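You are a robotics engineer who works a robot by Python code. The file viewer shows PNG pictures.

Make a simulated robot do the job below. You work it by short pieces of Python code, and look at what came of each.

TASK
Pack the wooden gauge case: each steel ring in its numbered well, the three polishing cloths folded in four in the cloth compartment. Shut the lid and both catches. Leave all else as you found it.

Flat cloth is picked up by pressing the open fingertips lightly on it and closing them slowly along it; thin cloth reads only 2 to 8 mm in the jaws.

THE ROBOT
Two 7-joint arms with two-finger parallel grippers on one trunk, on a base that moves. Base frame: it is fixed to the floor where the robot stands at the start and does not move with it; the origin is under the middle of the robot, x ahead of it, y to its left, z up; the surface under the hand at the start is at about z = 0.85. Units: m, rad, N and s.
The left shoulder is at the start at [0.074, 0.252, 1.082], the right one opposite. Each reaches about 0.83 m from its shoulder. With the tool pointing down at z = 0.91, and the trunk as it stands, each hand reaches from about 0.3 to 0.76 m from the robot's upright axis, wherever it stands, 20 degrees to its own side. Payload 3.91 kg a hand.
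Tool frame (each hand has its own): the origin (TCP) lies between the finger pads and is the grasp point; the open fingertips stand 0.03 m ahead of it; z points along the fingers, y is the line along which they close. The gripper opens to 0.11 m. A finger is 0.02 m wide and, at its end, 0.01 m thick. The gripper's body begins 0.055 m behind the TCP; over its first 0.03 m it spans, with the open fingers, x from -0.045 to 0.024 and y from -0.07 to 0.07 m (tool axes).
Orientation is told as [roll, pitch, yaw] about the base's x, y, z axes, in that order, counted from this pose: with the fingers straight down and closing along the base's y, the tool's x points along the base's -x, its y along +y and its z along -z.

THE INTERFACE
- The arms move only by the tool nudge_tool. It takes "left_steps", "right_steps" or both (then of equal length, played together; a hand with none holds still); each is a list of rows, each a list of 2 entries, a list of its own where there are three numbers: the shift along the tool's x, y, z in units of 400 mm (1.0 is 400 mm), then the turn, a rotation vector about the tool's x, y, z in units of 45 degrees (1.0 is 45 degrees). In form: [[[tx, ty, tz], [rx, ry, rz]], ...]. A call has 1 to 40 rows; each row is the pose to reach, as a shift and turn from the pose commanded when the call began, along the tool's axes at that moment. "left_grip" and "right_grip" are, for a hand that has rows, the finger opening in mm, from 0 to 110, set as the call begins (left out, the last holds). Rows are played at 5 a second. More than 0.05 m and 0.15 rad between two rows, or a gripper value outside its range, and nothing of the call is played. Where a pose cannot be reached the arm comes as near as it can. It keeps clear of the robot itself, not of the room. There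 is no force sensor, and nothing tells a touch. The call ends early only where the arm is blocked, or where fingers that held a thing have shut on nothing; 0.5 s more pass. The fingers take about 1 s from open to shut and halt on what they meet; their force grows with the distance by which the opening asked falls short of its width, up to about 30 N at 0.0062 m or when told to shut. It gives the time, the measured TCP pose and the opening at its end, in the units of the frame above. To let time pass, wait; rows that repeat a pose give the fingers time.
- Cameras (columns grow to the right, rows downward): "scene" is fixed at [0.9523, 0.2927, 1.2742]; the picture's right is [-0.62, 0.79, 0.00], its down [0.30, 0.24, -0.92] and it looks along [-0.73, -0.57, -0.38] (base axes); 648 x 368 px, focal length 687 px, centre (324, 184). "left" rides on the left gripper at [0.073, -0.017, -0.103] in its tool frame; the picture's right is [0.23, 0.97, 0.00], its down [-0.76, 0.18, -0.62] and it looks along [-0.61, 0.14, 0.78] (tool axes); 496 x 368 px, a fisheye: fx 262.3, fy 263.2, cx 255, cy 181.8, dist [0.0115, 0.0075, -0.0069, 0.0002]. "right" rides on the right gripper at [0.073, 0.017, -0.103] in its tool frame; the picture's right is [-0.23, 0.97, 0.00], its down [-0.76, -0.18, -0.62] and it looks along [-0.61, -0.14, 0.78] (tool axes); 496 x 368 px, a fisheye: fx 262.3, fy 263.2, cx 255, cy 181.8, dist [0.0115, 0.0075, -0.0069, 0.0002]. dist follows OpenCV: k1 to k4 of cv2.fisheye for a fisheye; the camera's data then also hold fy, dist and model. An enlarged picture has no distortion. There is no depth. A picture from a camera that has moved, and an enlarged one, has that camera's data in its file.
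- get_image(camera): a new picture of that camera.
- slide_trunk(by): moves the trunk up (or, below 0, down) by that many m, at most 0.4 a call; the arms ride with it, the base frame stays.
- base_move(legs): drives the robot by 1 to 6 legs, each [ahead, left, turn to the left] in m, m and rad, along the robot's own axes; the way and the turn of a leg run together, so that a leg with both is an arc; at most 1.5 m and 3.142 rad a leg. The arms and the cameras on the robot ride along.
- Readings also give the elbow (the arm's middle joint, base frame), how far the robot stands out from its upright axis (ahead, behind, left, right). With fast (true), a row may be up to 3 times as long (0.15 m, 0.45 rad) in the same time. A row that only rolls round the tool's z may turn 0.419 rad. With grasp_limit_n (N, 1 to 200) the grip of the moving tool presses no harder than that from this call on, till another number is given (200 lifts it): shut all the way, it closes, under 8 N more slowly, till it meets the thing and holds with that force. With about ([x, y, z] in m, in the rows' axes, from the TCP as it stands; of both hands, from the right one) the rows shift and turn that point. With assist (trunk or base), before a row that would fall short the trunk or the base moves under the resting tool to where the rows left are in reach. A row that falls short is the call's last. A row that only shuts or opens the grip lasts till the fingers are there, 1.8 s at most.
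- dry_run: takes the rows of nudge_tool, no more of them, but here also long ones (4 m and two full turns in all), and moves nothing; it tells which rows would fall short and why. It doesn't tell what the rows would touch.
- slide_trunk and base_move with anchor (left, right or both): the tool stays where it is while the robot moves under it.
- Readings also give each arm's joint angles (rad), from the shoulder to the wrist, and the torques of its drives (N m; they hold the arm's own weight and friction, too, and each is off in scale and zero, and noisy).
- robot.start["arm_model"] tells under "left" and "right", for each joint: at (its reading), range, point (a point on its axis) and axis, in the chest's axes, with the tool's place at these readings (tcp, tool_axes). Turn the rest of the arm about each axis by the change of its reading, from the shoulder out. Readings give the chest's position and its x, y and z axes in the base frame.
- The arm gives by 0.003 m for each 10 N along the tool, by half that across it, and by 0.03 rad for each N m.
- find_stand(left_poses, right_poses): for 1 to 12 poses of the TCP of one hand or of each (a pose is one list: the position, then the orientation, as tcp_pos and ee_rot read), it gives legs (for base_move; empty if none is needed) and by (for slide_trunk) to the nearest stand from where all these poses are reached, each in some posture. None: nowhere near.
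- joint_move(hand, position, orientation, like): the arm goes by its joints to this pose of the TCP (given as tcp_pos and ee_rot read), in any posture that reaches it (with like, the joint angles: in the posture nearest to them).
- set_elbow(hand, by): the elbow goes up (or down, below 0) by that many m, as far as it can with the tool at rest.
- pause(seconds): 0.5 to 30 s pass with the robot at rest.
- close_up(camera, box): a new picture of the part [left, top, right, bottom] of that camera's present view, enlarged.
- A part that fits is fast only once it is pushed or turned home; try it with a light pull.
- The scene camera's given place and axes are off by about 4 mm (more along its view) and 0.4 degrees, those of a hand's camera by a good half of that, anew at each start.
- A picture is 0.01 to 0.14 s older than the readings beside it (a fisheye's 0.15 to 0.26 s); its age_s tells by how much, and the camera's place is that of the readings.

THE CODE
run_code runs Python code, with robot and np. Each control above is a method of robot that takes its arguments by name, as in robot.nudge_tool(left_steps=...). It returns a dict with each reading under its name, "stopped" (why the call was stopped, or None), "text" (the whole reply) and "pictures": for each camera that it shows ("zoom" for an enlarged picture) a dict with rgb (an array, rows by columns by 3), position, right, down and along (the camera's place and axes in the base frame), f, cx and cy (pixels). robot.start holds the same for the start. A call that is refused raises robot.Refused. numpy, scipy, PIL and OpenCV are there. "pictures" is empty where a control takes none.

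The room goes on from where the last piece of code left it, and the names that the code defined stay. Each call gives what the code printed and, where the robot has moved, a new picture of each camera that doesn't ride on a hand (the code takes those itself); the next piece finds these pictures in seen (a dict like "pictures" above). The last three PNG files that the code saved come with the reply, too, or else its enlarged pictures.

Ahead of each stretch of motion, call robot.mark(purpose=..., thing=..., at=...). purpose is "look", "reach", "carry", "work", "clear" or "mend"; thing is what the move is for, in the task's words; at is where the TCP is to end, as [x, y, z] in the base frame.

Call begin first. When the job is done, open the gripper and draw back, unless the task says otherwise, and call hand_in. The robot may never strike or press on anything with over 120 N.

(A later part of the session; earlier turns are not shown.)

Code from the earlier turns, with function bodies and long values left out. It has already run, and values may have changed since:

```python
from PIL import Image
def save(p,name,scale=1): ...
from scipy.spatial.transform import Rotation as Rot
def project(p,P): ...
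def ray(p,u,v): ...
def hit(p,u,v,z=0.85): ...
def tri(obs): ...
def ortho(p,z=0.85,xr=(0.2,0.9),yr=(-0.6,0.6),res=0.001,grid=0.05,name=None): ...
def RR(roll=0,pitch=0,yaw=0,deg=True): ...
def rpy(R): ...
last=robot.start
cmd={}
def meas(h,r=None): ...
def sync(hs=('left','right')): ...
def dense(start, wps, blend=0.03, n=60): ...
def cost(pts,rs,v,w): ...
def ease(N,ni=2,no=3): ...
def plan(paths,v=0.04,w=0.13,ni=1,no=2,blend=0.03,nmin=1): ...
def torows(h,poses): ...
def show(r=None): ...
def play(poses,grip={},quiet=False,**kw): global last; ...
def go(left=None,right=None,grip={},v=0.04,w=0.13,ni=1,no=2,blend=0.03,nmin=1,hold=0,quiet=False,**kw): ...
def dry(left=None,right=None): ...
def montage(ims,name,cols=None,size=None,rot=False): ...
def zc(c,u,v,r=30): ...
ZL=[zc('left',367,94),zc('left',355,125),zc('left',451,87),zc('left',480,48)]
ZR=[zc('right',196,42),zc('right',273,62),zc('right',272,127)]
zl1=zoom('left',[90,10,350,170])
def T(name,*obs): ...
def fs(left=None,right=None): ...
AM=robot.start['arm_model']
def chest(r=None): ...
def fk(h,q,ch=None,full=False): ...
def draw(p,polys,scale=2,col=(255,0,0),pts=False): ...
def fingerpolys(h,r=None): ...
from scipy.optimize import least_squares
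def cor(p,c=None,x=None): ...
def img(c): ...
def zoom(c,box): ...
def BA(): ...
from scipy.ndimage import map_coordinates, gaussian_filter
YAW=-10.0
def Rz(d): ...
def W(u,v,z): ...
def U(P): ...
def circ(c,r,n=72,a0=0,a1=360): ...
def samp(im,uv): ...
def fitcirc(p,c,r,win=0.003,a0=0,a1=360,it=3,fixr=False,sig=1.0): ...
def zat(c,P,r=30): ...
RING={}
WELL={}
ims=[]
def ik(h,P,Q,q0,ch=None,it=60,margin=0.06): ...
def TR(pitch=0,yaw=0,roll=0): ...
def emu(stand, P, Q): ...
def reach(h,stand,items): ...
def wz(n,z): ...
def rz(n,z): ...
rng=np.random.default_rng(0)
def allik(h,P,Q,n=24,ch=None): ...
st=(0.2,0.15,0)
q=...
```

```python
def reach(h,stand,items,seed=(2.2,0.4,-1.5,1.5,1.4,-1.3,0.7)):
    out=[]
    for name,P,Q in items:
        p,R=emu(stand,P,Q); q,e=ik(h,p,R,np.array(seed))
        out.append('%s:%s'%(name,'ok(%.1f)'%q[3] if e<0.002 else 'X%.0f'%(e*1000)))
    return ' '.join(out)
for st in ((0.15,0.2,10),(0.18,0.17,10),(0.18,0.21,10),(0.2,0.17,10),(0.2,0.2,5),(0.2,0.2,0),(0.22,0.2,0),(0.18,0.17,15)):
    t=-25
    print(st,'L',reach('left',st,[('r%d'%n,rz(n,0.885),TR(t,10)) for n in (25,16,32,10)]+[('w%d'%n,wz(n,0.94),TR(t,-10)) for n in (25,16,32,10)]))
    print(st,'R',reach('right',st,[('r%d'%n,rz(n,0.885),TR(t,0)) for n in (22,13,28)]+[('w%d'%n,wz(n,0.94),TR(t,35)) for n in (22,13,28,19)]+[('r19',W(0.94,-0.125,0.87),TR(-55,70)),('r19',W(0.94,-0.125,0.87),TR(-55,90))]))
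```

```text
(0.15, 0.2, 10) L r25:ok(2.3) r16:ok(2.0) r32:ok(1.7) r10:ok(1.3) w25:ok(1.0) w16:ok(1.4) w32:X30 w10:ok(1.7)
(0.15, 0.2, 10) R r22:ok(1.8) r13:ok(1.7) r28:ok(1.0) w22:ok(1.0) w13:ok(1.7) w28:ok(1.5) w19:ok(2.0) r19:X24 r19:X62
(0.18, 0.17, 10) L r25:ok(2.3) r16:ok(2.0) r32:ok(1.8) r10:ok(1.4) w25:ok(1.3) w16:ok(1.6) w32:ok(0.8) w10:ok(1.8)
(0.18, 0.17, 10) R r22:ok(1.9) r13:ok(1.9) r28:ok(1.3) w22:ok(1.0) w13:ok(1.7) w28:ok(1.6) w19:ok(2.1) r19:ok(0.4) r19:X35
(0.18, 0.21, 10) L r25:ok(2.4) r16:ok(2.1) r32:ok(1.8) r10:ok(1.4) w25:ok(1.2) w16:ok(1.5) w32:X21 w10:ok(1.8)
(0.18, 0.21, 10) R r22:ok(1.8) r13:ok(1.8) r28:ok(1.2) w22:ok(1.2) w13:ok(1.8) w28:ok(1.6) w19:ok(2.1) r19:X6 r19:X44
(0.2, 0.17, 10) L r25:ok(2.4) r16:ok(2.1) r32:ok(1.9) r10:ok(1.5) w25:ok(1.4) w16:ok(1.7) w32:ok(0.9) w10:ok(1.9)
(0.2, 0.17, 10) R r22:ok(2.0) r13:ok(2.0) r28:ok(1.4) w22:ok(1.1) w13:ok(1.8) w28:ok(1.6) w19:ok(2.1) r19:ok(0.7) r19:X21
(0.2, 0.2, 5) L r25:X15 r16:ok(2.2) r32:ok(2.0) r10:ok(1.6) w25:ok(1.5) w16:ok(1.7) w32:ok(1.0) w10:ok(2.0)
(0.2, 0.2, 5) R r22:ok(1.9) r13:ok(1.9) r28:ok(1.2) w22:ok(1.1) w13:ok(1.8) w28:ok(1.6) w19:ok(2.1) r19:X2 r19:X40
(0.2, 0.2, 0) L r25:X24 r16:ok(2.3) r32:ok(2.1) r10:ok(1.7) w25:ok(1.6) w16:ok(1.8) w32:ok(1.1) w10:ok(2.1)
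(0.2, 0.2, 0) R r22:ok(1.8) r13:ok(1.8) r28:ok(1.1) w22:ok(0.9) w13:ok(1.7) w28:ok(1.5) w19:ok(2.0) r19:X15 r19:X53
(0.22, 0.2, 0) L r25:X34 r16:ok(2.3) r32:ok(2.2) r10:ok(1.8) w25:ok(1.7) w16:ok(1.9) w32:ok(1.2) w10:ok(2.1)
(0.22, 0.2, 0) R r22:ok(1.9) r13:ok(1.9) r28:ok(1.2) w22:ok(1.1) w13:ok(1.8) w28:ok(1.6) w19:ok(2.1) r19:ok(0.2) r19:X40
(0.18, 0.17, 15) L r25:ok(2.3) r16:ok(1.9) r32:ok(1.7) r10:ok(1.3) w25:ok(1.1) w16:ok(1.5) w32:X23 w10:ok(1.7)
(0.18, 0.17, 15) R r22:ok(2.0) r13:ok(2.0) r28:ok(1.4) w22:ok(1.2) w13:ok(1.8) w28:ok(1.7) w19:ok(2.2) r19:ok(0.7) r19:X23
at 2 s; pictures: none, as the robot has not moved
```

```python
Lw=[([0.345,0.385,0.99],RR(0,0,-25))]; Rw=[([0.38,-0.55,1.0],RR(0,-15,-15))]
print(dry(Lw,Rw))
robot.mark(purpose='look',thing='room under the bench, on the way to the steel rings',at=[0.345,0.385,0.99])
go(Lw,Rw,grip={'left':75,'right':75})
pl2=img('left'); pr2=img('right')
save(pl2,'l.png',2); save(pr2,'r.png',2)
print(last['stands out'],last['right_elbow'],last['left_elbow'])
```

```text
every row is in reach
left [0.3432 0.3845 0.9903] [  0.1   0.  -24.8] w 0.0752 err [-1.8 -0.5  0.3] q [ 2.31  1.51 -1.41  2.3   1.82 -1.83  0.4 ]
right [ 0.3793 -0.5499  1.    ] [  0.1 -14.8 -15. ] w 0.0752 err [-0.7  0.1  0. ] q [ 0.36  1.29  0.75  1.99  1.39 -1.96  0.47]
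t 4.7 stopped None trunk [-0.346, 0.168] base [0.0038, -0.0003, 0.001]
[0.41, 0.31, 0.65, 0.64] [0.0821, -0.578, 1.0069] [0.122, 0.5821, 1.096]
at 5 s; pictures: scene, l.png, r.png
```

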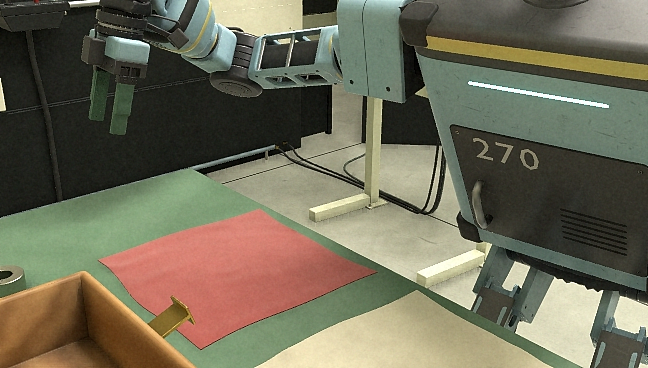

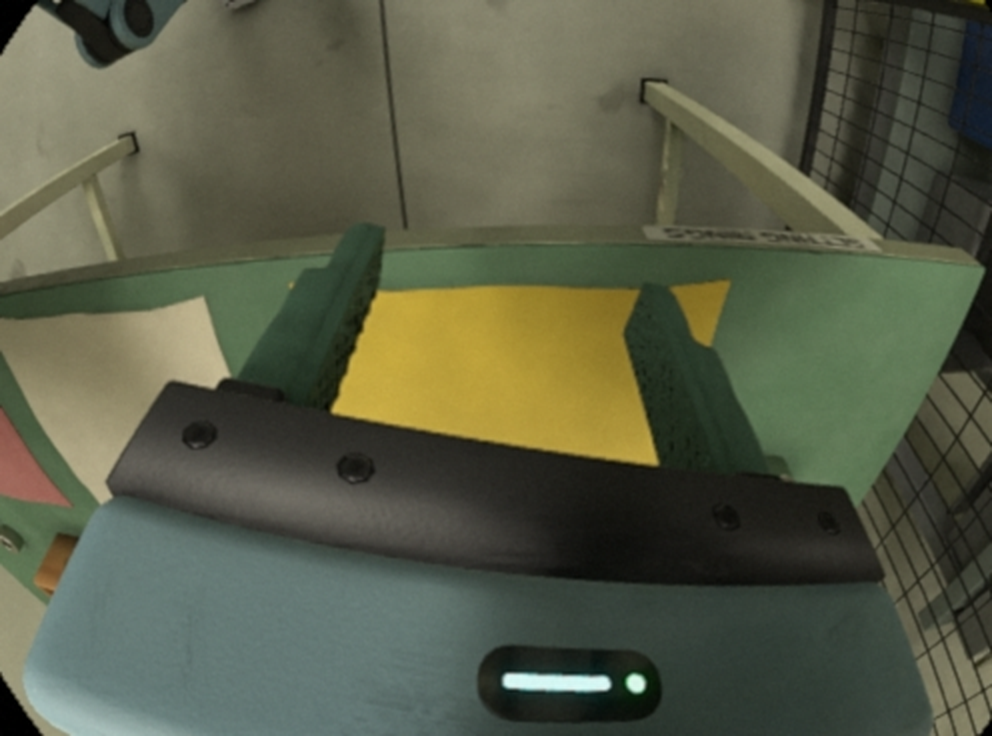

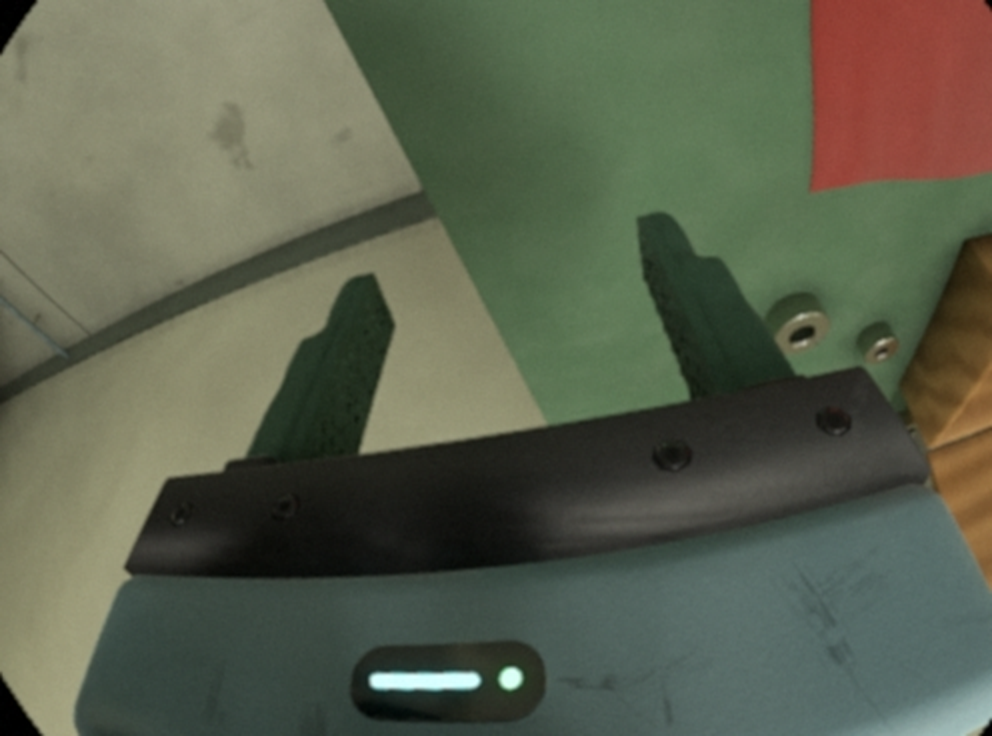

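```python
print('legs',U(hit(pl2,327,46,0)),U(hit(pl2,65,72,0)))
print('edge',U(hit(pl2,489,133,0.845)),U(hit(pl2,250,123,0.845)),U(hit(pl2,2,148,0.845)))
print('under edge',[np.round(U(hit(pl2,250,114,z)),3) for z in (0.83,0.82,0.81,0.80)])
print('knee',[np.round(hit(pl2,50,33,z),3) for z in (0.7,0.6,0.5,0.4,0.3)])
print('base',[np.round(hit(pl2,118,5,z),3) for z in (0.2,0.1,0.0)])
z=zoom('left',[0,0,200,150]); save(z,'z1.png',1.5)
ps=img('scene')
for (u,v) in ((478,245),(452,125),(645,290)):
    print([np.round(hit(ps,u,v,z),3) for z in (0.75,0.8,0.85,0.9,0.95,1.0)])
```

```text
legs [0.36981161 0.73388638 0.        ] [ 0.36745144 -0.47957303  0.        ]
edge [0.31695245 0.76343624 0.845     ] [0.31596795 0.43177766 0.845     ] [0.31608743 0.0482155  0.845     ]
under edge [array([0.312, 0.432, 0.83 ]), array([0.317, 0.431, 0.82 ]), array([0.321, 0.431, 0.81 ]), array([0.326, 0.431, 0.8  ])]
knee [array([0.195, 0.064, 0.7  ]), array([ 0.176, -0.021,  0.6  ]), array([ 0.158, -0.107,  0.5  ]), array([ 0.139, -0.192,  0.4  ]), array([ 0.12 , -0.277,  0.3  ])]
base [array([ 0.136, -0.04 ,  0.2  ]), array([ 0.121, -0.089,  0.1  ]), array([ 0.106, -0.138,  0.   ])]
[array([ 0.006, -0.122,  0.75 ]), array([ 0.096, -0.082,  0.8  ]), array([ 0.187, -0.043,  0.85 ]), array([ 0.277, -0.003,  0.9  ]), array([0.368, 0.037, 0.95 ]), array([0.458, 0.077, 1.   ])]
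[array([-0.55 , -0.467,  0.75 ]), array([-0.406, -0.394,  0.8  ]), array([-0.262, -0.322,  0.85 ]), array([-0.119, -0.249,  0.9  ]), array([ 0.025, -0.176,  0.95 ]), array([ 0.168, -0.103,  1.   ])]
[array([-0.015,  0.132,  0.75 ]), array([0.077, 0.148, 0.8  ]), array([0.17 , 0.163, 0.85 ]), array([0.262, 0.179, 0.9  ]), array([0.355, 0.194, 0.95 ]), array([0.447, 0.21 , 1.   ])]
at 5 s; pictures: z1.png
```

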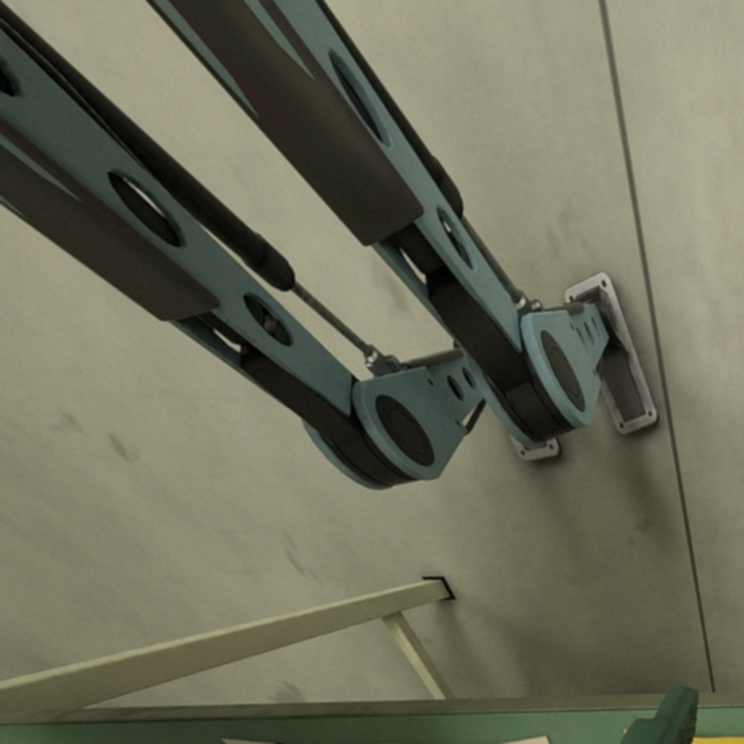

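```python
def sym(a,b):
    o=least_squares(lambda x:np.concatenate([project(ps,[x[0],-x[1],x[2]])-a,project(ps,[x[0],x[1],x[2]])-b]),[0.1,0.06,1.0]); return o.x,o.fun
X,e=sym((469,82),(608,105)); cp,cR=chest(); print(X,e,(np.array([X[0],0,X[2]])-cp)@cR)
n=cR[:,0]; d=(np.array([X[0],0,X[2]]))@n
for (u,v) in ((478,245),(452,125),(645,285),(645,160),(440,45)):
    r=ray(ps,u,v); t=(d-ps['position']@n)/(r@n); print(np.round(ps['position']+t*r,3))
```

```text
[0.16389467 0.08628512 1.05956792] [ 0.02185552 -0.13064327 -0.0194026   0.11598074] [ 1.08311764e-01 -9.68067922e-05  2.79208754e-02]
[-0.036 -0.141  0.727]
[ 0.117 -0.129  0.982]
[-0.019  0.13   0.756]
[0.122 0.127 0.991]
[ 0.193 -0.116  1.107]
at 5 s; pictures: none, as the robot has not moved
```

```python
f=[hit(pl2,414,5,0),hit(pl2,403,85,0)]; print(f)
if min(x[1] for x in f)>0.88:
    robot.mark(purpose='reach',thing='steel rings 25 and 22',at=[0.576,0.515,0.99])
    def basemove(legs,**kw):
        global last
        b0=np.array(last['robot x, y, heading']); last=robot.base_move(legs=legs,**kw); b1=np.array(last['robot x, y, heading'])
        Rd=Rz(np.degrees(b1[2]-b0[2]))
        for h in cmd:
            if kw.get('anchor') in (h,'both'): continue
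            cmd[h]=(Rd@(cmd[h][0]-[b0[0],b0[1],0])+[b1[0],b1[1],0],Rd@cmd[h][1])
        show(); return last
    basemove([[0.232,0.131,0.0]])
    pl3=img('left'); pr3=img('right'); montage([pl3,pr3],'z1.png',size=800)
```

```text
[array([0.32896377, 1.07714056, 0.        ]), array([0.70375485, 1.0187858 , 0.        ])]
left [0.5721 0.5181 0.9902] [  0.1   0.  -24.5] w 0.0752 err [ 1.  -0.5  0.2] q [ 2.31  1.51 -1.41  2.3   1.82 -1.83  0.4 ]
right [ 0.6122 -0.4162  1.    ] [  0.  -14.8 -14.8] w 0.0752 err [3.3 0.1 0. ] q [ 0.36  1.29  0.75  1.99  1.39 -1.96  0.47]
t 6.9 stopped None trunk [-0.345, 0.169] base [0.2311, 0.1323, 0.004]
at 7 s; pictures: scene, z1.png
```

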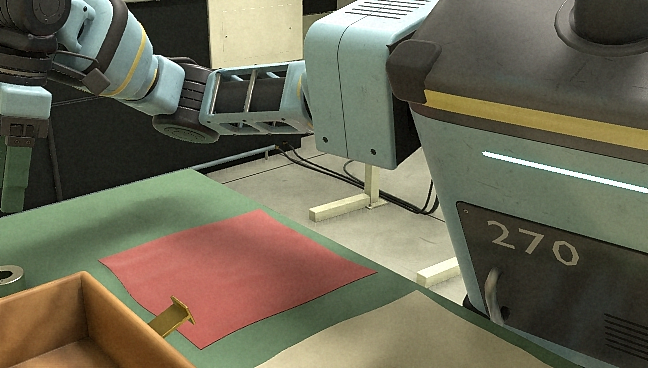

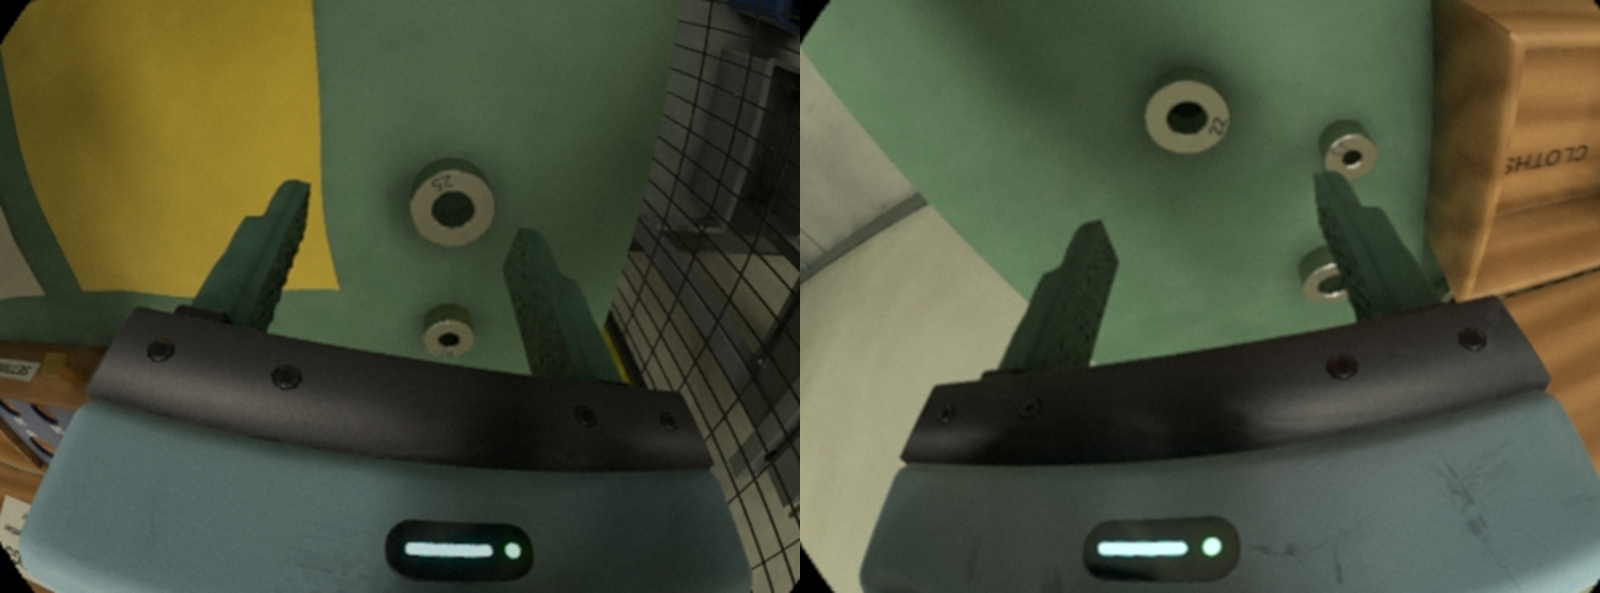

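```python
def findring(h,n,c0,r0,zr=40):
    p=zat(h,c0,zr); c,r,e=fitcirc(p,c0,r0,0.006,it=4); ci,ri,ei=fitcirc(p,c,n/2000,0.0015)
    print(n,'c',np.round(c,4),'OD %.1f ID %.1f'%(2000*r,2000*ri),'dc',np.round((ci-c)*1000,1),'e %.2f'%(e*1000))
    return p,c,r,ri
ims=[]
for h,n,old in (('left',25,ZL[3]),('right',22,ZR[0]),('left',16,ZL[2]),('right',13,ZR[1])):
    p,c,r,ri=findring(h,n,RING[n][0],RING[n][1],36)
    o=cor(old); X,e=tri([(p,*project(p,c)),(o,*project(o,RING[n][0]))]); print('  tri',np.round(X,4),e)
    ims.append(draw(p,[circ(c,r),circ(c,ri),circ(c-[0,0,0.021],r)],1.4))
montage(ims,'z1.png',cols=2)
```

```text
25 c [0.6188 0.5347 0.866 ] OD 50.2 ID 25.6 dc [-0.7  0.   0. ] e 0.05
  tri [0.6188 0.5348 0.8681] [array([1.9, 6.3]), array([ 1.8, -3. ])]
22 c [ 0.633  -0.4335  0.866 ] OD 47.5 ID 22.8 dc [-0.2  0.2  0. ] e 0.14
  tri [ 0.6244 -0.4289  0.883 ] [array([-0. ,  0.2]), array([ 0. , -0.2])]
16 c [0.7263 0.5166 0.866 ] OD 38.6 ID 16.0 dc [-0.  -0.1  0. ] e 0.18
  tri [0.727  0.5169 0.8672] [array([2.6, 7. ]), array([ 0.6, -3.7])]
13 c [ 0.7058 -0.3555  0.866 ] OD 35.2 ID 13.2 dc [-0.3  0.2  0. ] e 0.17
  tri [ 0.6992 -0.3563  0.874 ] [array([-0.2,  0.6]), array([ 0.2, -0.6])]
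at 7 s; pictures: z1.png
```

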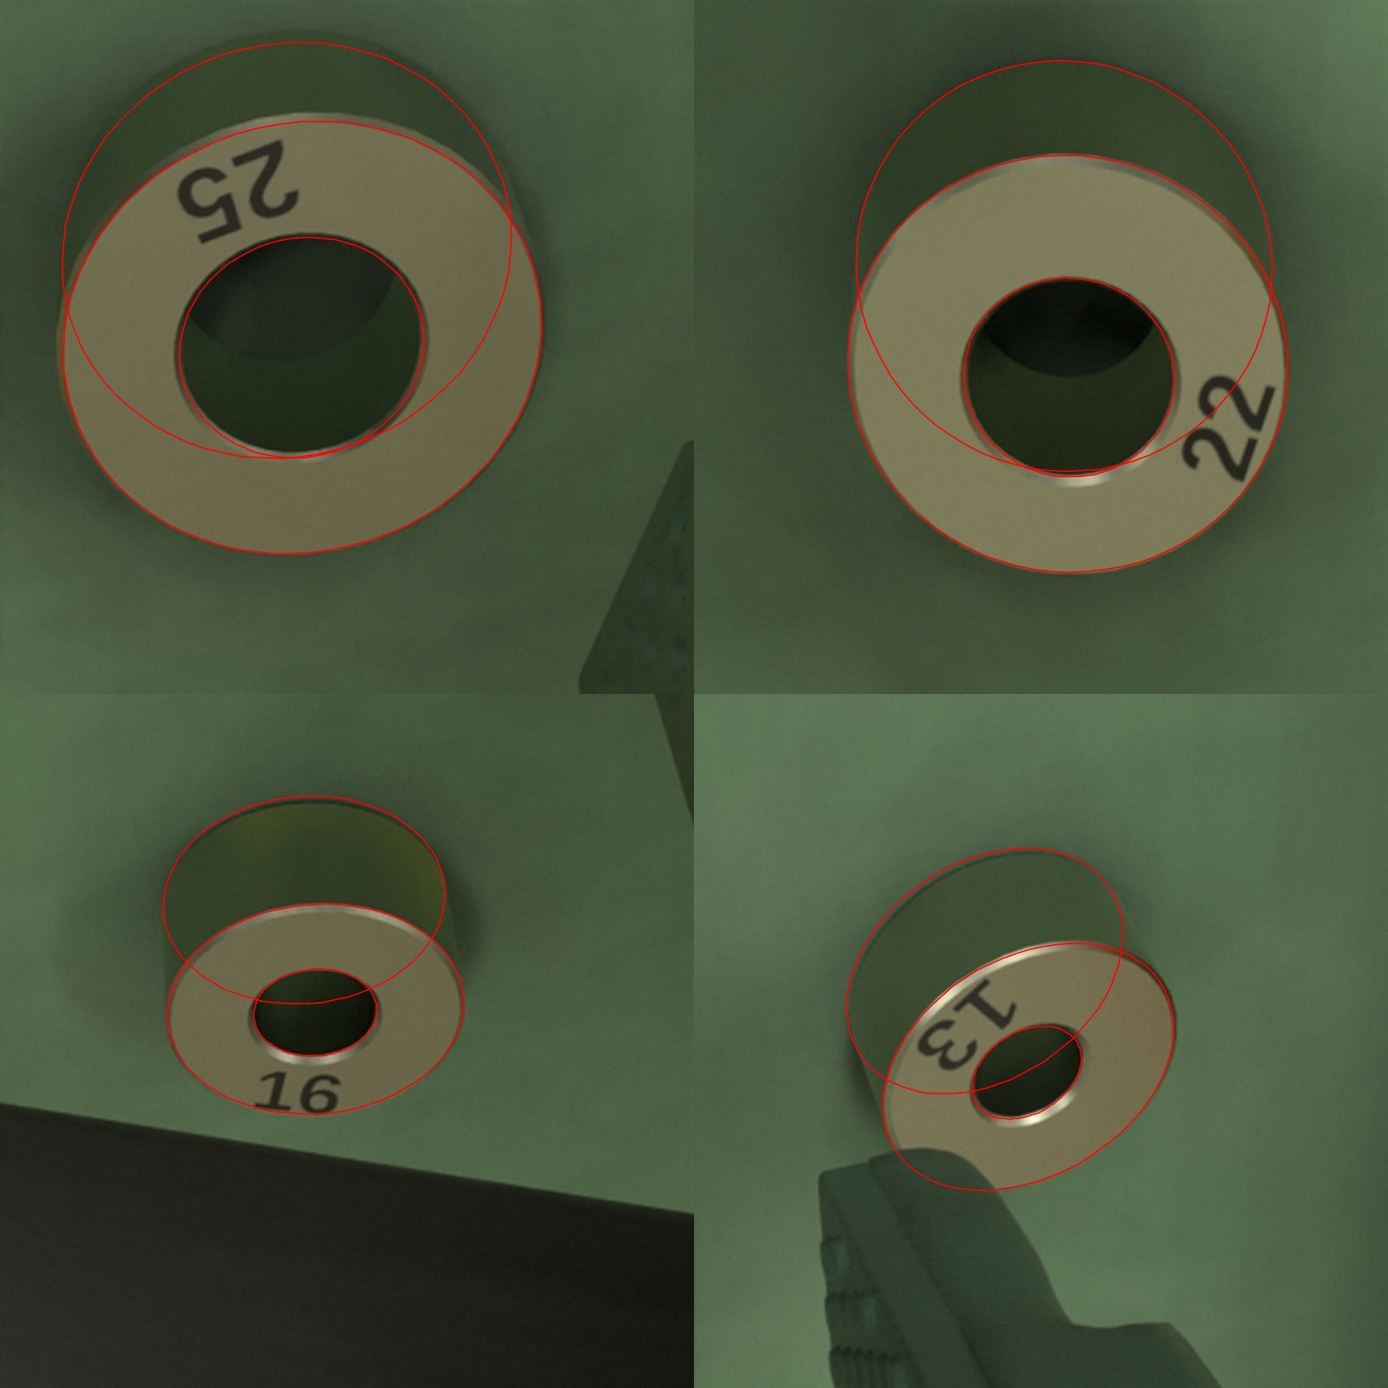

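```python
RING[25]=(np.array([0.6185,0.5347,0.8675]),0.025); RING[16]=(np.array([0.7260,0.5166,0.867]),0.0193)
RING[22]=(np.array([0.6315,-0.4328,0.869]),0.0233); RING[13]=(np.array([0.7035,-0.3557,0.868]),0.0174)
def gpose(top,tilt,yaw,depth=0.0105,fwd=0.002):
    Q=TR(-tilt,yaw); hd=Rz(yaw+YAW)@[1,0,0]
    tip=np.array(top)+hd*fwd+[0,0,-depth+0.01*np.sin(np.radians(tilt))]
    return tip-0.03*Q[:,2],Q
def up(pose,dz,b=None,d=(0,0,0)):
    p=(pose[0]+[0,0,dz]+np.array(d),pose[1]); return p if b is None else p+(b,)
def dryp(left=None,right=None,v=0.1,w=0.3):
    paths={h:p for h,p in (('left',left),('right',right)) if p is not None}
    po=plan(paths,v,w,0,0); return robot.dry_run(**{h+'_steps':torows(h,po[h]) for h in po})['text']
gl=gpose(RING[25][0],15,15); gr=gpose(RING[22][0],20,0)
wl=gpose(wz(25,0.92),15,-10); wr=gpose(wz(22,0.92),20,35)
print(dryp(left=[up(gl,0.04),gl,up(gl,0.09),up(wl,0.05),wl]))
print(dryp(right=[up(gr,0.04),gr,up(gr,0.1),(W(0.62,0,1.0),TR(-20,25)),up(wr,0.05),wr]))
```

```text
every row is in reach
right hand would fall short: row 8, 9, 10 (row 8: joint 2 at its end (1 is at the shoulder); short by 0.054 m and 0.017 rad; another posture of the arm reaches the last pose; with assist the robot looks for a place from which the rows are in reach)
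at 7 s; pictures: scene
```

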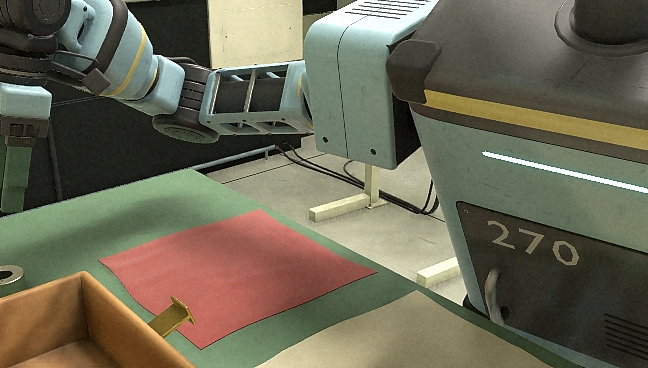

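```python
def ikq1(h,P,Q,q0,q1,j=0):
    lo,hi=np.array(AM[h]['range']).T
    def f(q):
        p,R=fk(h,q); return np.concatenate([(p-P),0.2*Rot.from_matrix(R@Q.T).as_rotvec(),[0.05*(q[j]-q1)]])
    o=least_squares(f,np.clip(q0,lo+.01,hi-.01),bounds=(lo,hi)); return o.x,np.linalg.norm(o.fun[:6])
hv=up(gr,0.06); q=np.array(last['right_joint angles']); qn=q.copy()
for q1 in np.arange(0.4,2.9,0.3):
    q,e=ikq1('right',*hv,q,q1); pts=fk('right',q,full=True)[2]
    dev=[fk('right',qn+(q-qn)*t)[0]-(cmd['right'][0]+(hv[0]-cmd['right'][0])*t) for t in np.linspace(0,1,7)]
    print(np.round(q,2),round(e,4),'elbow',np.round(pts[3],3),'dev',np.round(max(np.linalg.norm(d) for d in dev),3))
```

```text
[ 0.4   1.1   0.71  2.    1.19 -1.9   0.26] 0.0 elbow [ 0.31  -0.425  0.946] dev 0.003
[ 0.56  1.01  0.66  2.    1.1  -2.01  0.2 ] 0.002 elbow [ 0.333 -0.411  0.921] dev 0.005
[ 0.58  1.01  0.64  1.99  1.09 -2.01  0.2 ] 0.0059 elbow [ 0.337 -0.411  0.92 ] dev 0.006
[ 0.6   1.01  0.62  1.98  1.08 -2.01  0.19] 0.0097 elbow [ 0.341 -0.41   0.92 ] dev 0.01
[ 0.62  1.01  0.61  1.96  1.08 -2.01  0.19] 0.0135 elbow [ 0.344 -0.41   0.921] dev 0.013
[ 0.64  1.01  0.59  1.95  1.07 -2.01  0.19] 0.0174 elbow [ 0.348 -0.41   0.922] dev 0.017
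[ 0.66  1.01  0.57  1.94  1.07 -2.01  0.19] 0.0214 elbow [ 0.352 -0.41   0.923] dev 0.021
[ 0.69  1.02  0.54  1.92  1.07 -2.01  0.19] 0.0256 elbow [ 0.356 -0.411  0.926] dev 0.025
[ 0.71  1.03  0.51  1.9   1.07 -2.01  0.19] 0.0301 elbow [ 0.36  -0.413  0.93 ] dev 0.03
at 7 s; pictures: none, as the robot has not moved
```

```python
lift=up(gr,0.11); qa,e=ik('right',*lift,np.array(last['right_joint angles'])); print(qa,e)
for sb in ((W(0.62,0.0,1.02),TR(-20,25)),(W(0.66,0.08,1.02),TR(-20,30))):
    q=np.array((2.2,0.4,-1.5,1.9,1.4,-1.3,0.7))
    for q1 in (1.6,1.9,2.2,2.5):
        q,e=ikq1('right',*sb,q,q1); pts=fk('right',q,full=True)[2]
        tr=[fk('right',qa+(q-qa)*t) for t in np.linspace(0,1,7)]
        print(np.round(q,2),round(e,4),'elbow',np.round(pts[3],3),'z',np.round([t[0][2] for t in tr],3),'u',np.round([U(t[0])[0] for t in tr],2))
for via in ([(W(0.75,-0.25,1.0),TR(-20,10)),(W(0.72,0,1.0),TR(-20,25))],[(W(0.55,-0.2,1.0),TR(-20,20)),(W(0.58,0.05,1.0),TR(-20,35))]):
    print(dryp(right=[up(gr,0.04),gr,up(gr,0.1)]+via+[up(wr,0.05),wr],v=0.04,w=0.13))
```

```text
[ 0.3648186   1.24930712  0.77816247  1.96717695  1.33121976 -1.89729221
  0.3198753 ] 3.233292969734091e-07
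[ 1.7   0.93 -0.59  2.47  1.58 -2.01  1.09] 0.0025 elbow [ 0.51  -0.376  1.019] z [1.    0.99  0.988 0.994 1.004 1.013 1.019] u [0.69 0.69 0.69 0.69 0.67 0.65 0.62]
[ 1.9   1.05 -0.83  2.47  1.62 -1.85  1.09] 0.0 elbow [ 0.493 -0.396  1.062] z [1.    0.995 0.998 1.006 1.015 1.02  1.02 ] u [0.69 0.7  0.7  0.69 0.68 0.65 0.62]
[ 2.2   1.14 -1.17  2.47  1.66 -1.68  1.08] 0.0 elbow [ 0.471 -0.409  1.108] z [1.    1.    1.008 1.018 1.026 1.026 1.02 ] u [0.69 0.71 0.71 0.7  0.68 0.65 0.62]
[ 2.5   1.17 -1.5   2.47  1.69 -1.54  1.06] 0.0 elbow [ 0.453 -0.413  1.143] z [1.    1.003 1.014 1.027 1.033 1.03  1.02 ] u [0.69 0.71 0.72 0.71 0.68 0.65 0.62]
[ 1.79  0.68 -0.78  2.28  1.41 -2.01  1.03] 0.0037 elbow [ 0.572 -0.311  1.017] z [1.    0.973 0.961 0.966 0.982 1.002 1.018] u [0.69 0.7  0.71 0.71 0.71 0.69 0.66]
[ 1.9   0.73 -0.9   2.27  1.46 -1.92  1.06] 0.0 elbow [ 0.568 -0.323  1.044] z [1.    0.975 0.967 0.975 0.991 1.009 1.02 ] u [0.69 0.7  0.71 0.72 0.71 0.69 0.66]
[ 2.2   0.85 -1.25  2.27  1.56 -1.67  1.07] 0.0 elbow [ 0.547 -0.349  1.112] z [1.    0.982 0.982 0.995 1.011 1.02  1.02 ] u [0.69 0.71 0.73 0.73 0.71 0.69 0.66]
[ 2.5   0.88 -1.58  2.27  1.64 -1.46  1.07] 0.0 elbow [ 0.525 -0.355  1.17 ] z [1.    0.986 0.993 1.01  1.025 1.027 1.02 ] u [0.69 0.72 0.74 0.73 0.71 0.68 0.66]
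right hand would fall short: row 18, 19, 20, 21, 22, 23 (row 18: joint 2 at its end (1 is at the shoulder); short by 0.033 m and 0.017 rad; another posture of the arm reaches the last pose; with assist the robot looks for a place from which the rows are in reach)
right hand would fall short: row 10, 11, 12, 13, 14, 15, 16, 17, 18, 19, 20, 21, 22, 23, 24, 25, 26 (row 10: joint 4 at its end (1 is at the shoulder); short by 0.035 m and 0.035 rad; another posture of the arm reaches the last pose; with assist the robot looks for a place from which the rows are in reach)
at 7 s; pictures: scene
```

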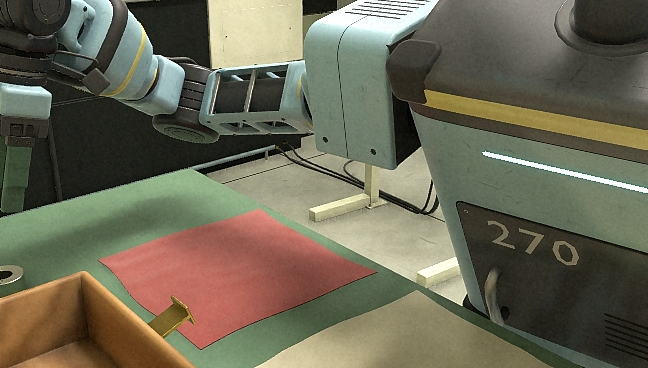

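```python
def grip(g,n=2,**kw):
    return play({h:[cmd[h]]*n for h in g},grip=g,**kw)
robot.mark(purpose='reach',thing='steel rings 25 and 22',at=gl[0].round(4).tolist())
go([up(gl,0.045),gl],[up(gr,0.045),gr],no=3)
a1=img('left'); a2=img('right'); montage([a1,a2],'z1.png',size=800)
ims=[]
for h,n in (('left',25),('right',22)):
    p,c,r,ri=findring(h,n,*RING[n],zr=70); P,Q=meas(h); print('ring in tool',np.round((c-P)@Q*1000,1))
    ims.append(draw(p,[circ(c,r),circ(c,ri),circ(c-[0,0,0.021],r)]+fingerpolys(h),1.4))
montage(ims,'z2.png')
```

```text
left [0.6138 0.5342 0.8885] [  0.1 -14.9   5.1] w 0.0752 err [ 1.   0.  -0.1] q [ 2.08  1.6  -1.58  2.36  1.35 -1.38  0.87]
right [ 0.6264 -0.4308  0.8897] [ -0.1 -19.7  -9.8] w 0.0752 err [ 3.   0.6 -0.4] q [ 0.12  1.12  0.73  2.    1.19 -1.64  0.28]
t 9.0 stopped None trunk [-0.345, 0.169] base [0.2314, 0.1325, 0.004]
25 c [0.6166 0.5342 0.8675] OD 51.1 ID 25.1 dc [-0.3 -0.2  0. ] e 0.20
ring in tool [ 2.7 -0.3 21. ]
22 c [ 0.6314 -0.4334  0.869 ] OD 47.9 ID 22.3 dc [-0.3  0.1  0. ] e 0.23
ring in tool [ 1.9 -1.6 21.3]
at 9 s; pictures: scene, z1.png, z2.png
```

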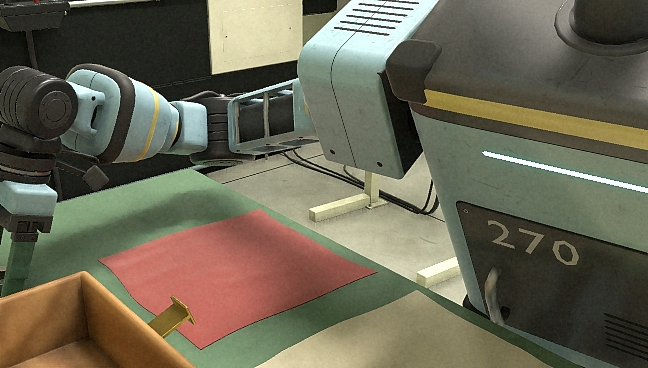

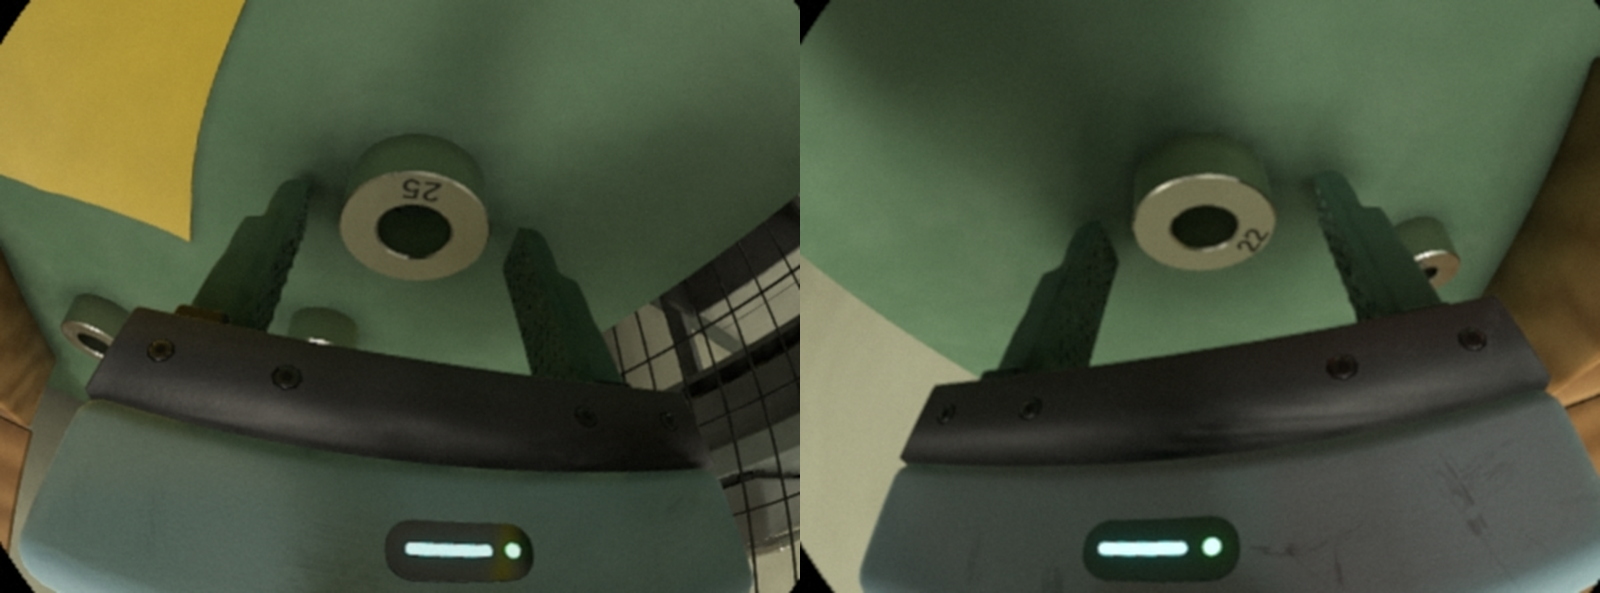

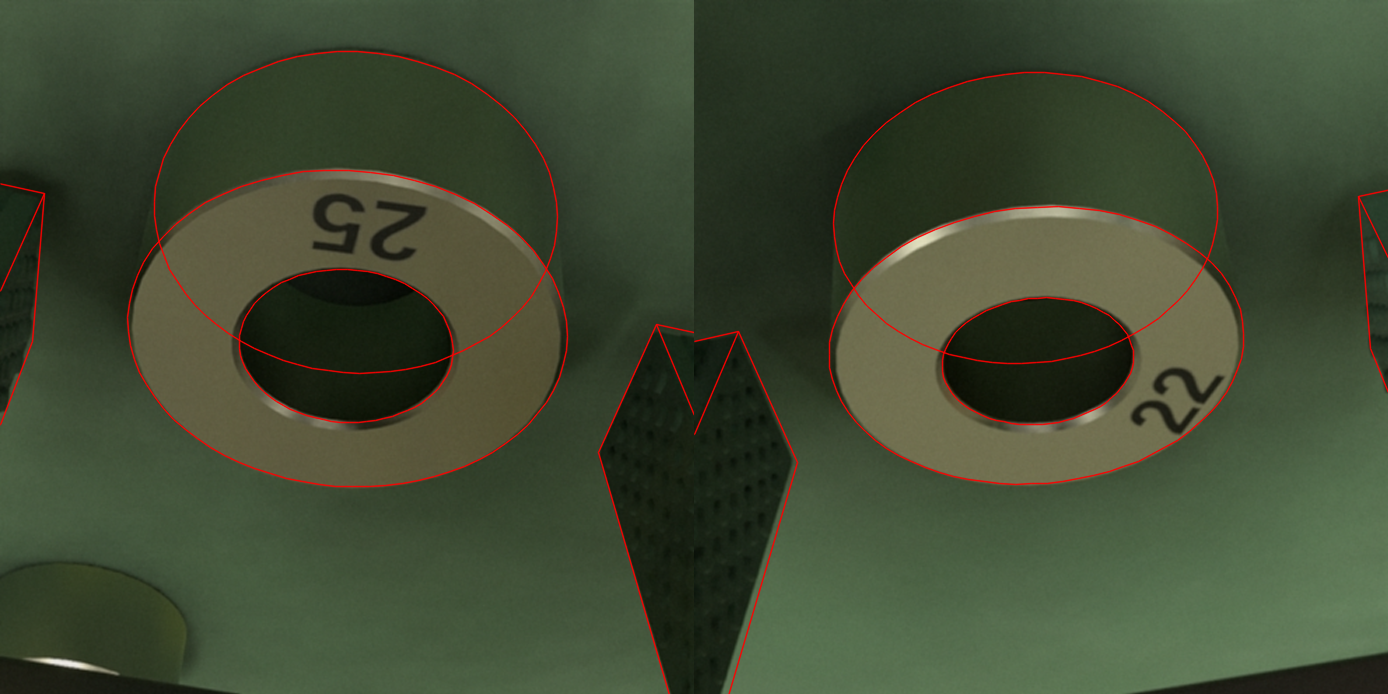

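```python
for h in cmd: cmd[h]=(meas(h)[0],cmd[h][1])
grip({'left':0,'right':0},n=1)
ims=[]; INH={}
for h,n in (('left',25),('right',22)):
    p,c,r,ri=findring(h,n,*RING[n],zr=70); P,Q=meas(h); print('ring in tool',np.round((c-P)@Q*1000,1))
    ims.append(draw(p,[circ(c,r),circ(c,ri),circ(c-[0,0,0.021],r)]+fingerpolys(h),1.4))
montage(ims,'z2.png')
```

```text
left [0.6133 0.5337 0.8889] [  0.1 -14.9   5.1] w 0.0504 err [-0.5 -0.5  0.4] q [ 2.08  1.6  -1.58  2.36  1.35 -1.38  0.87]
right [ 0.6264 -0.4307  0.8897] [ -0.1 -19.7  -9.8] w 0.0464 err [0.  0.1 0. ] q [ 0.12  1.12  0.73  2.    1.19 -1.64  0.28]
t 10.7 stopped None trunk [-0.345, 0.169] base [0.2314, 0.1325, 0.004]
25 c [0.6165 0.5345 0.8675] OD 51.4 ID 25.3 dc [-0.2 -0.2  0. ] e 0.14
ring in tool [ 2.3  0.4 21.5]
22 c [ 0.6318 -0.4326  0.869 ] OD 48.1 ID 22.3 dc [-0.3  0.1  0. ] e 0.17
ring in tool [ 1.7 -0.9 21.4]
at 11 s; pictures: scene, z2.png
```

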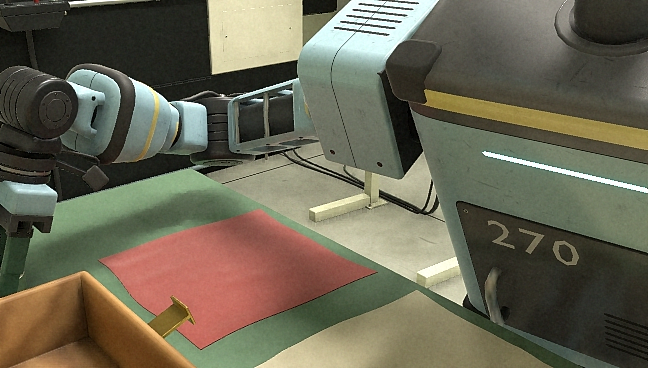

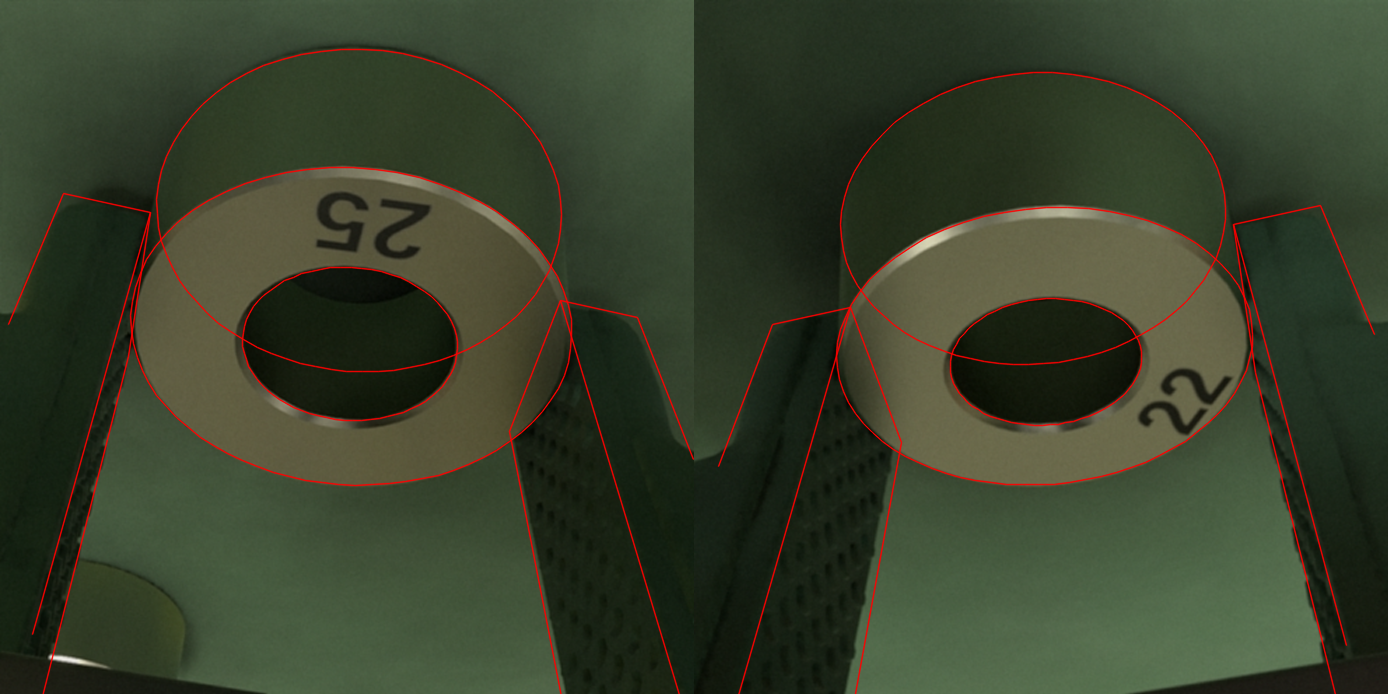

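```python
def inhand(h,n,c): 
    P,Q=meas(h); INH[h]=(n,Q.T@(np.array(c)-P))
inhand('left',25,[0.6163,0.5345,0.868]); inhand('right',22,[0.630,-0.4323,0.8708])
def ringpose(h,top,tilt,yaw):
    Q=TR(-tilt,yaw); return np.array(top)-Q@INH[h][1],Q
hl=ringpose('left',wz(25,0.975),15,-10)
robot.mark(purpose='carry',thing='steel ring 25 to its well',at=ringpose('left',wz(25,0.921),15,-10)[0].round(4).tolist())
go([up(cmd['left'],0.11,0.06),hl],[up(cmd['right'],0.11)],v=0.035)
pl4=img('left'); save(pl4,'l.png',2)
zw=zat('left',wz(25,0.92),75); 
Image.fromarray(draw(zw,[circ(*WELL[n]) for n in WELL],2)).save('z1.png')
```

```text
left [0.8457 0.1254 0.9966] [  0.3 -14.9 -19.7] w 0.0504 err [2.1 1.  0.7] q [ 2.25  0.12 -1.48  1.21  1.48 -1.53  0.74]
right [ 0.627  -0.431   0.9993] [  0.2 -19.9  -9.9] w 0.0464 err [ 0.6 -0.2 -0.4] q [ 0.22  1.3   0.86  1.96  1.38 -1.82  0.34]
t 14.9 stopped None trunk [-0.345, 0.169] base [0.2314, 0.1325, 0.004]
at 15 s; pictures: scene, l.png, z1.png
```

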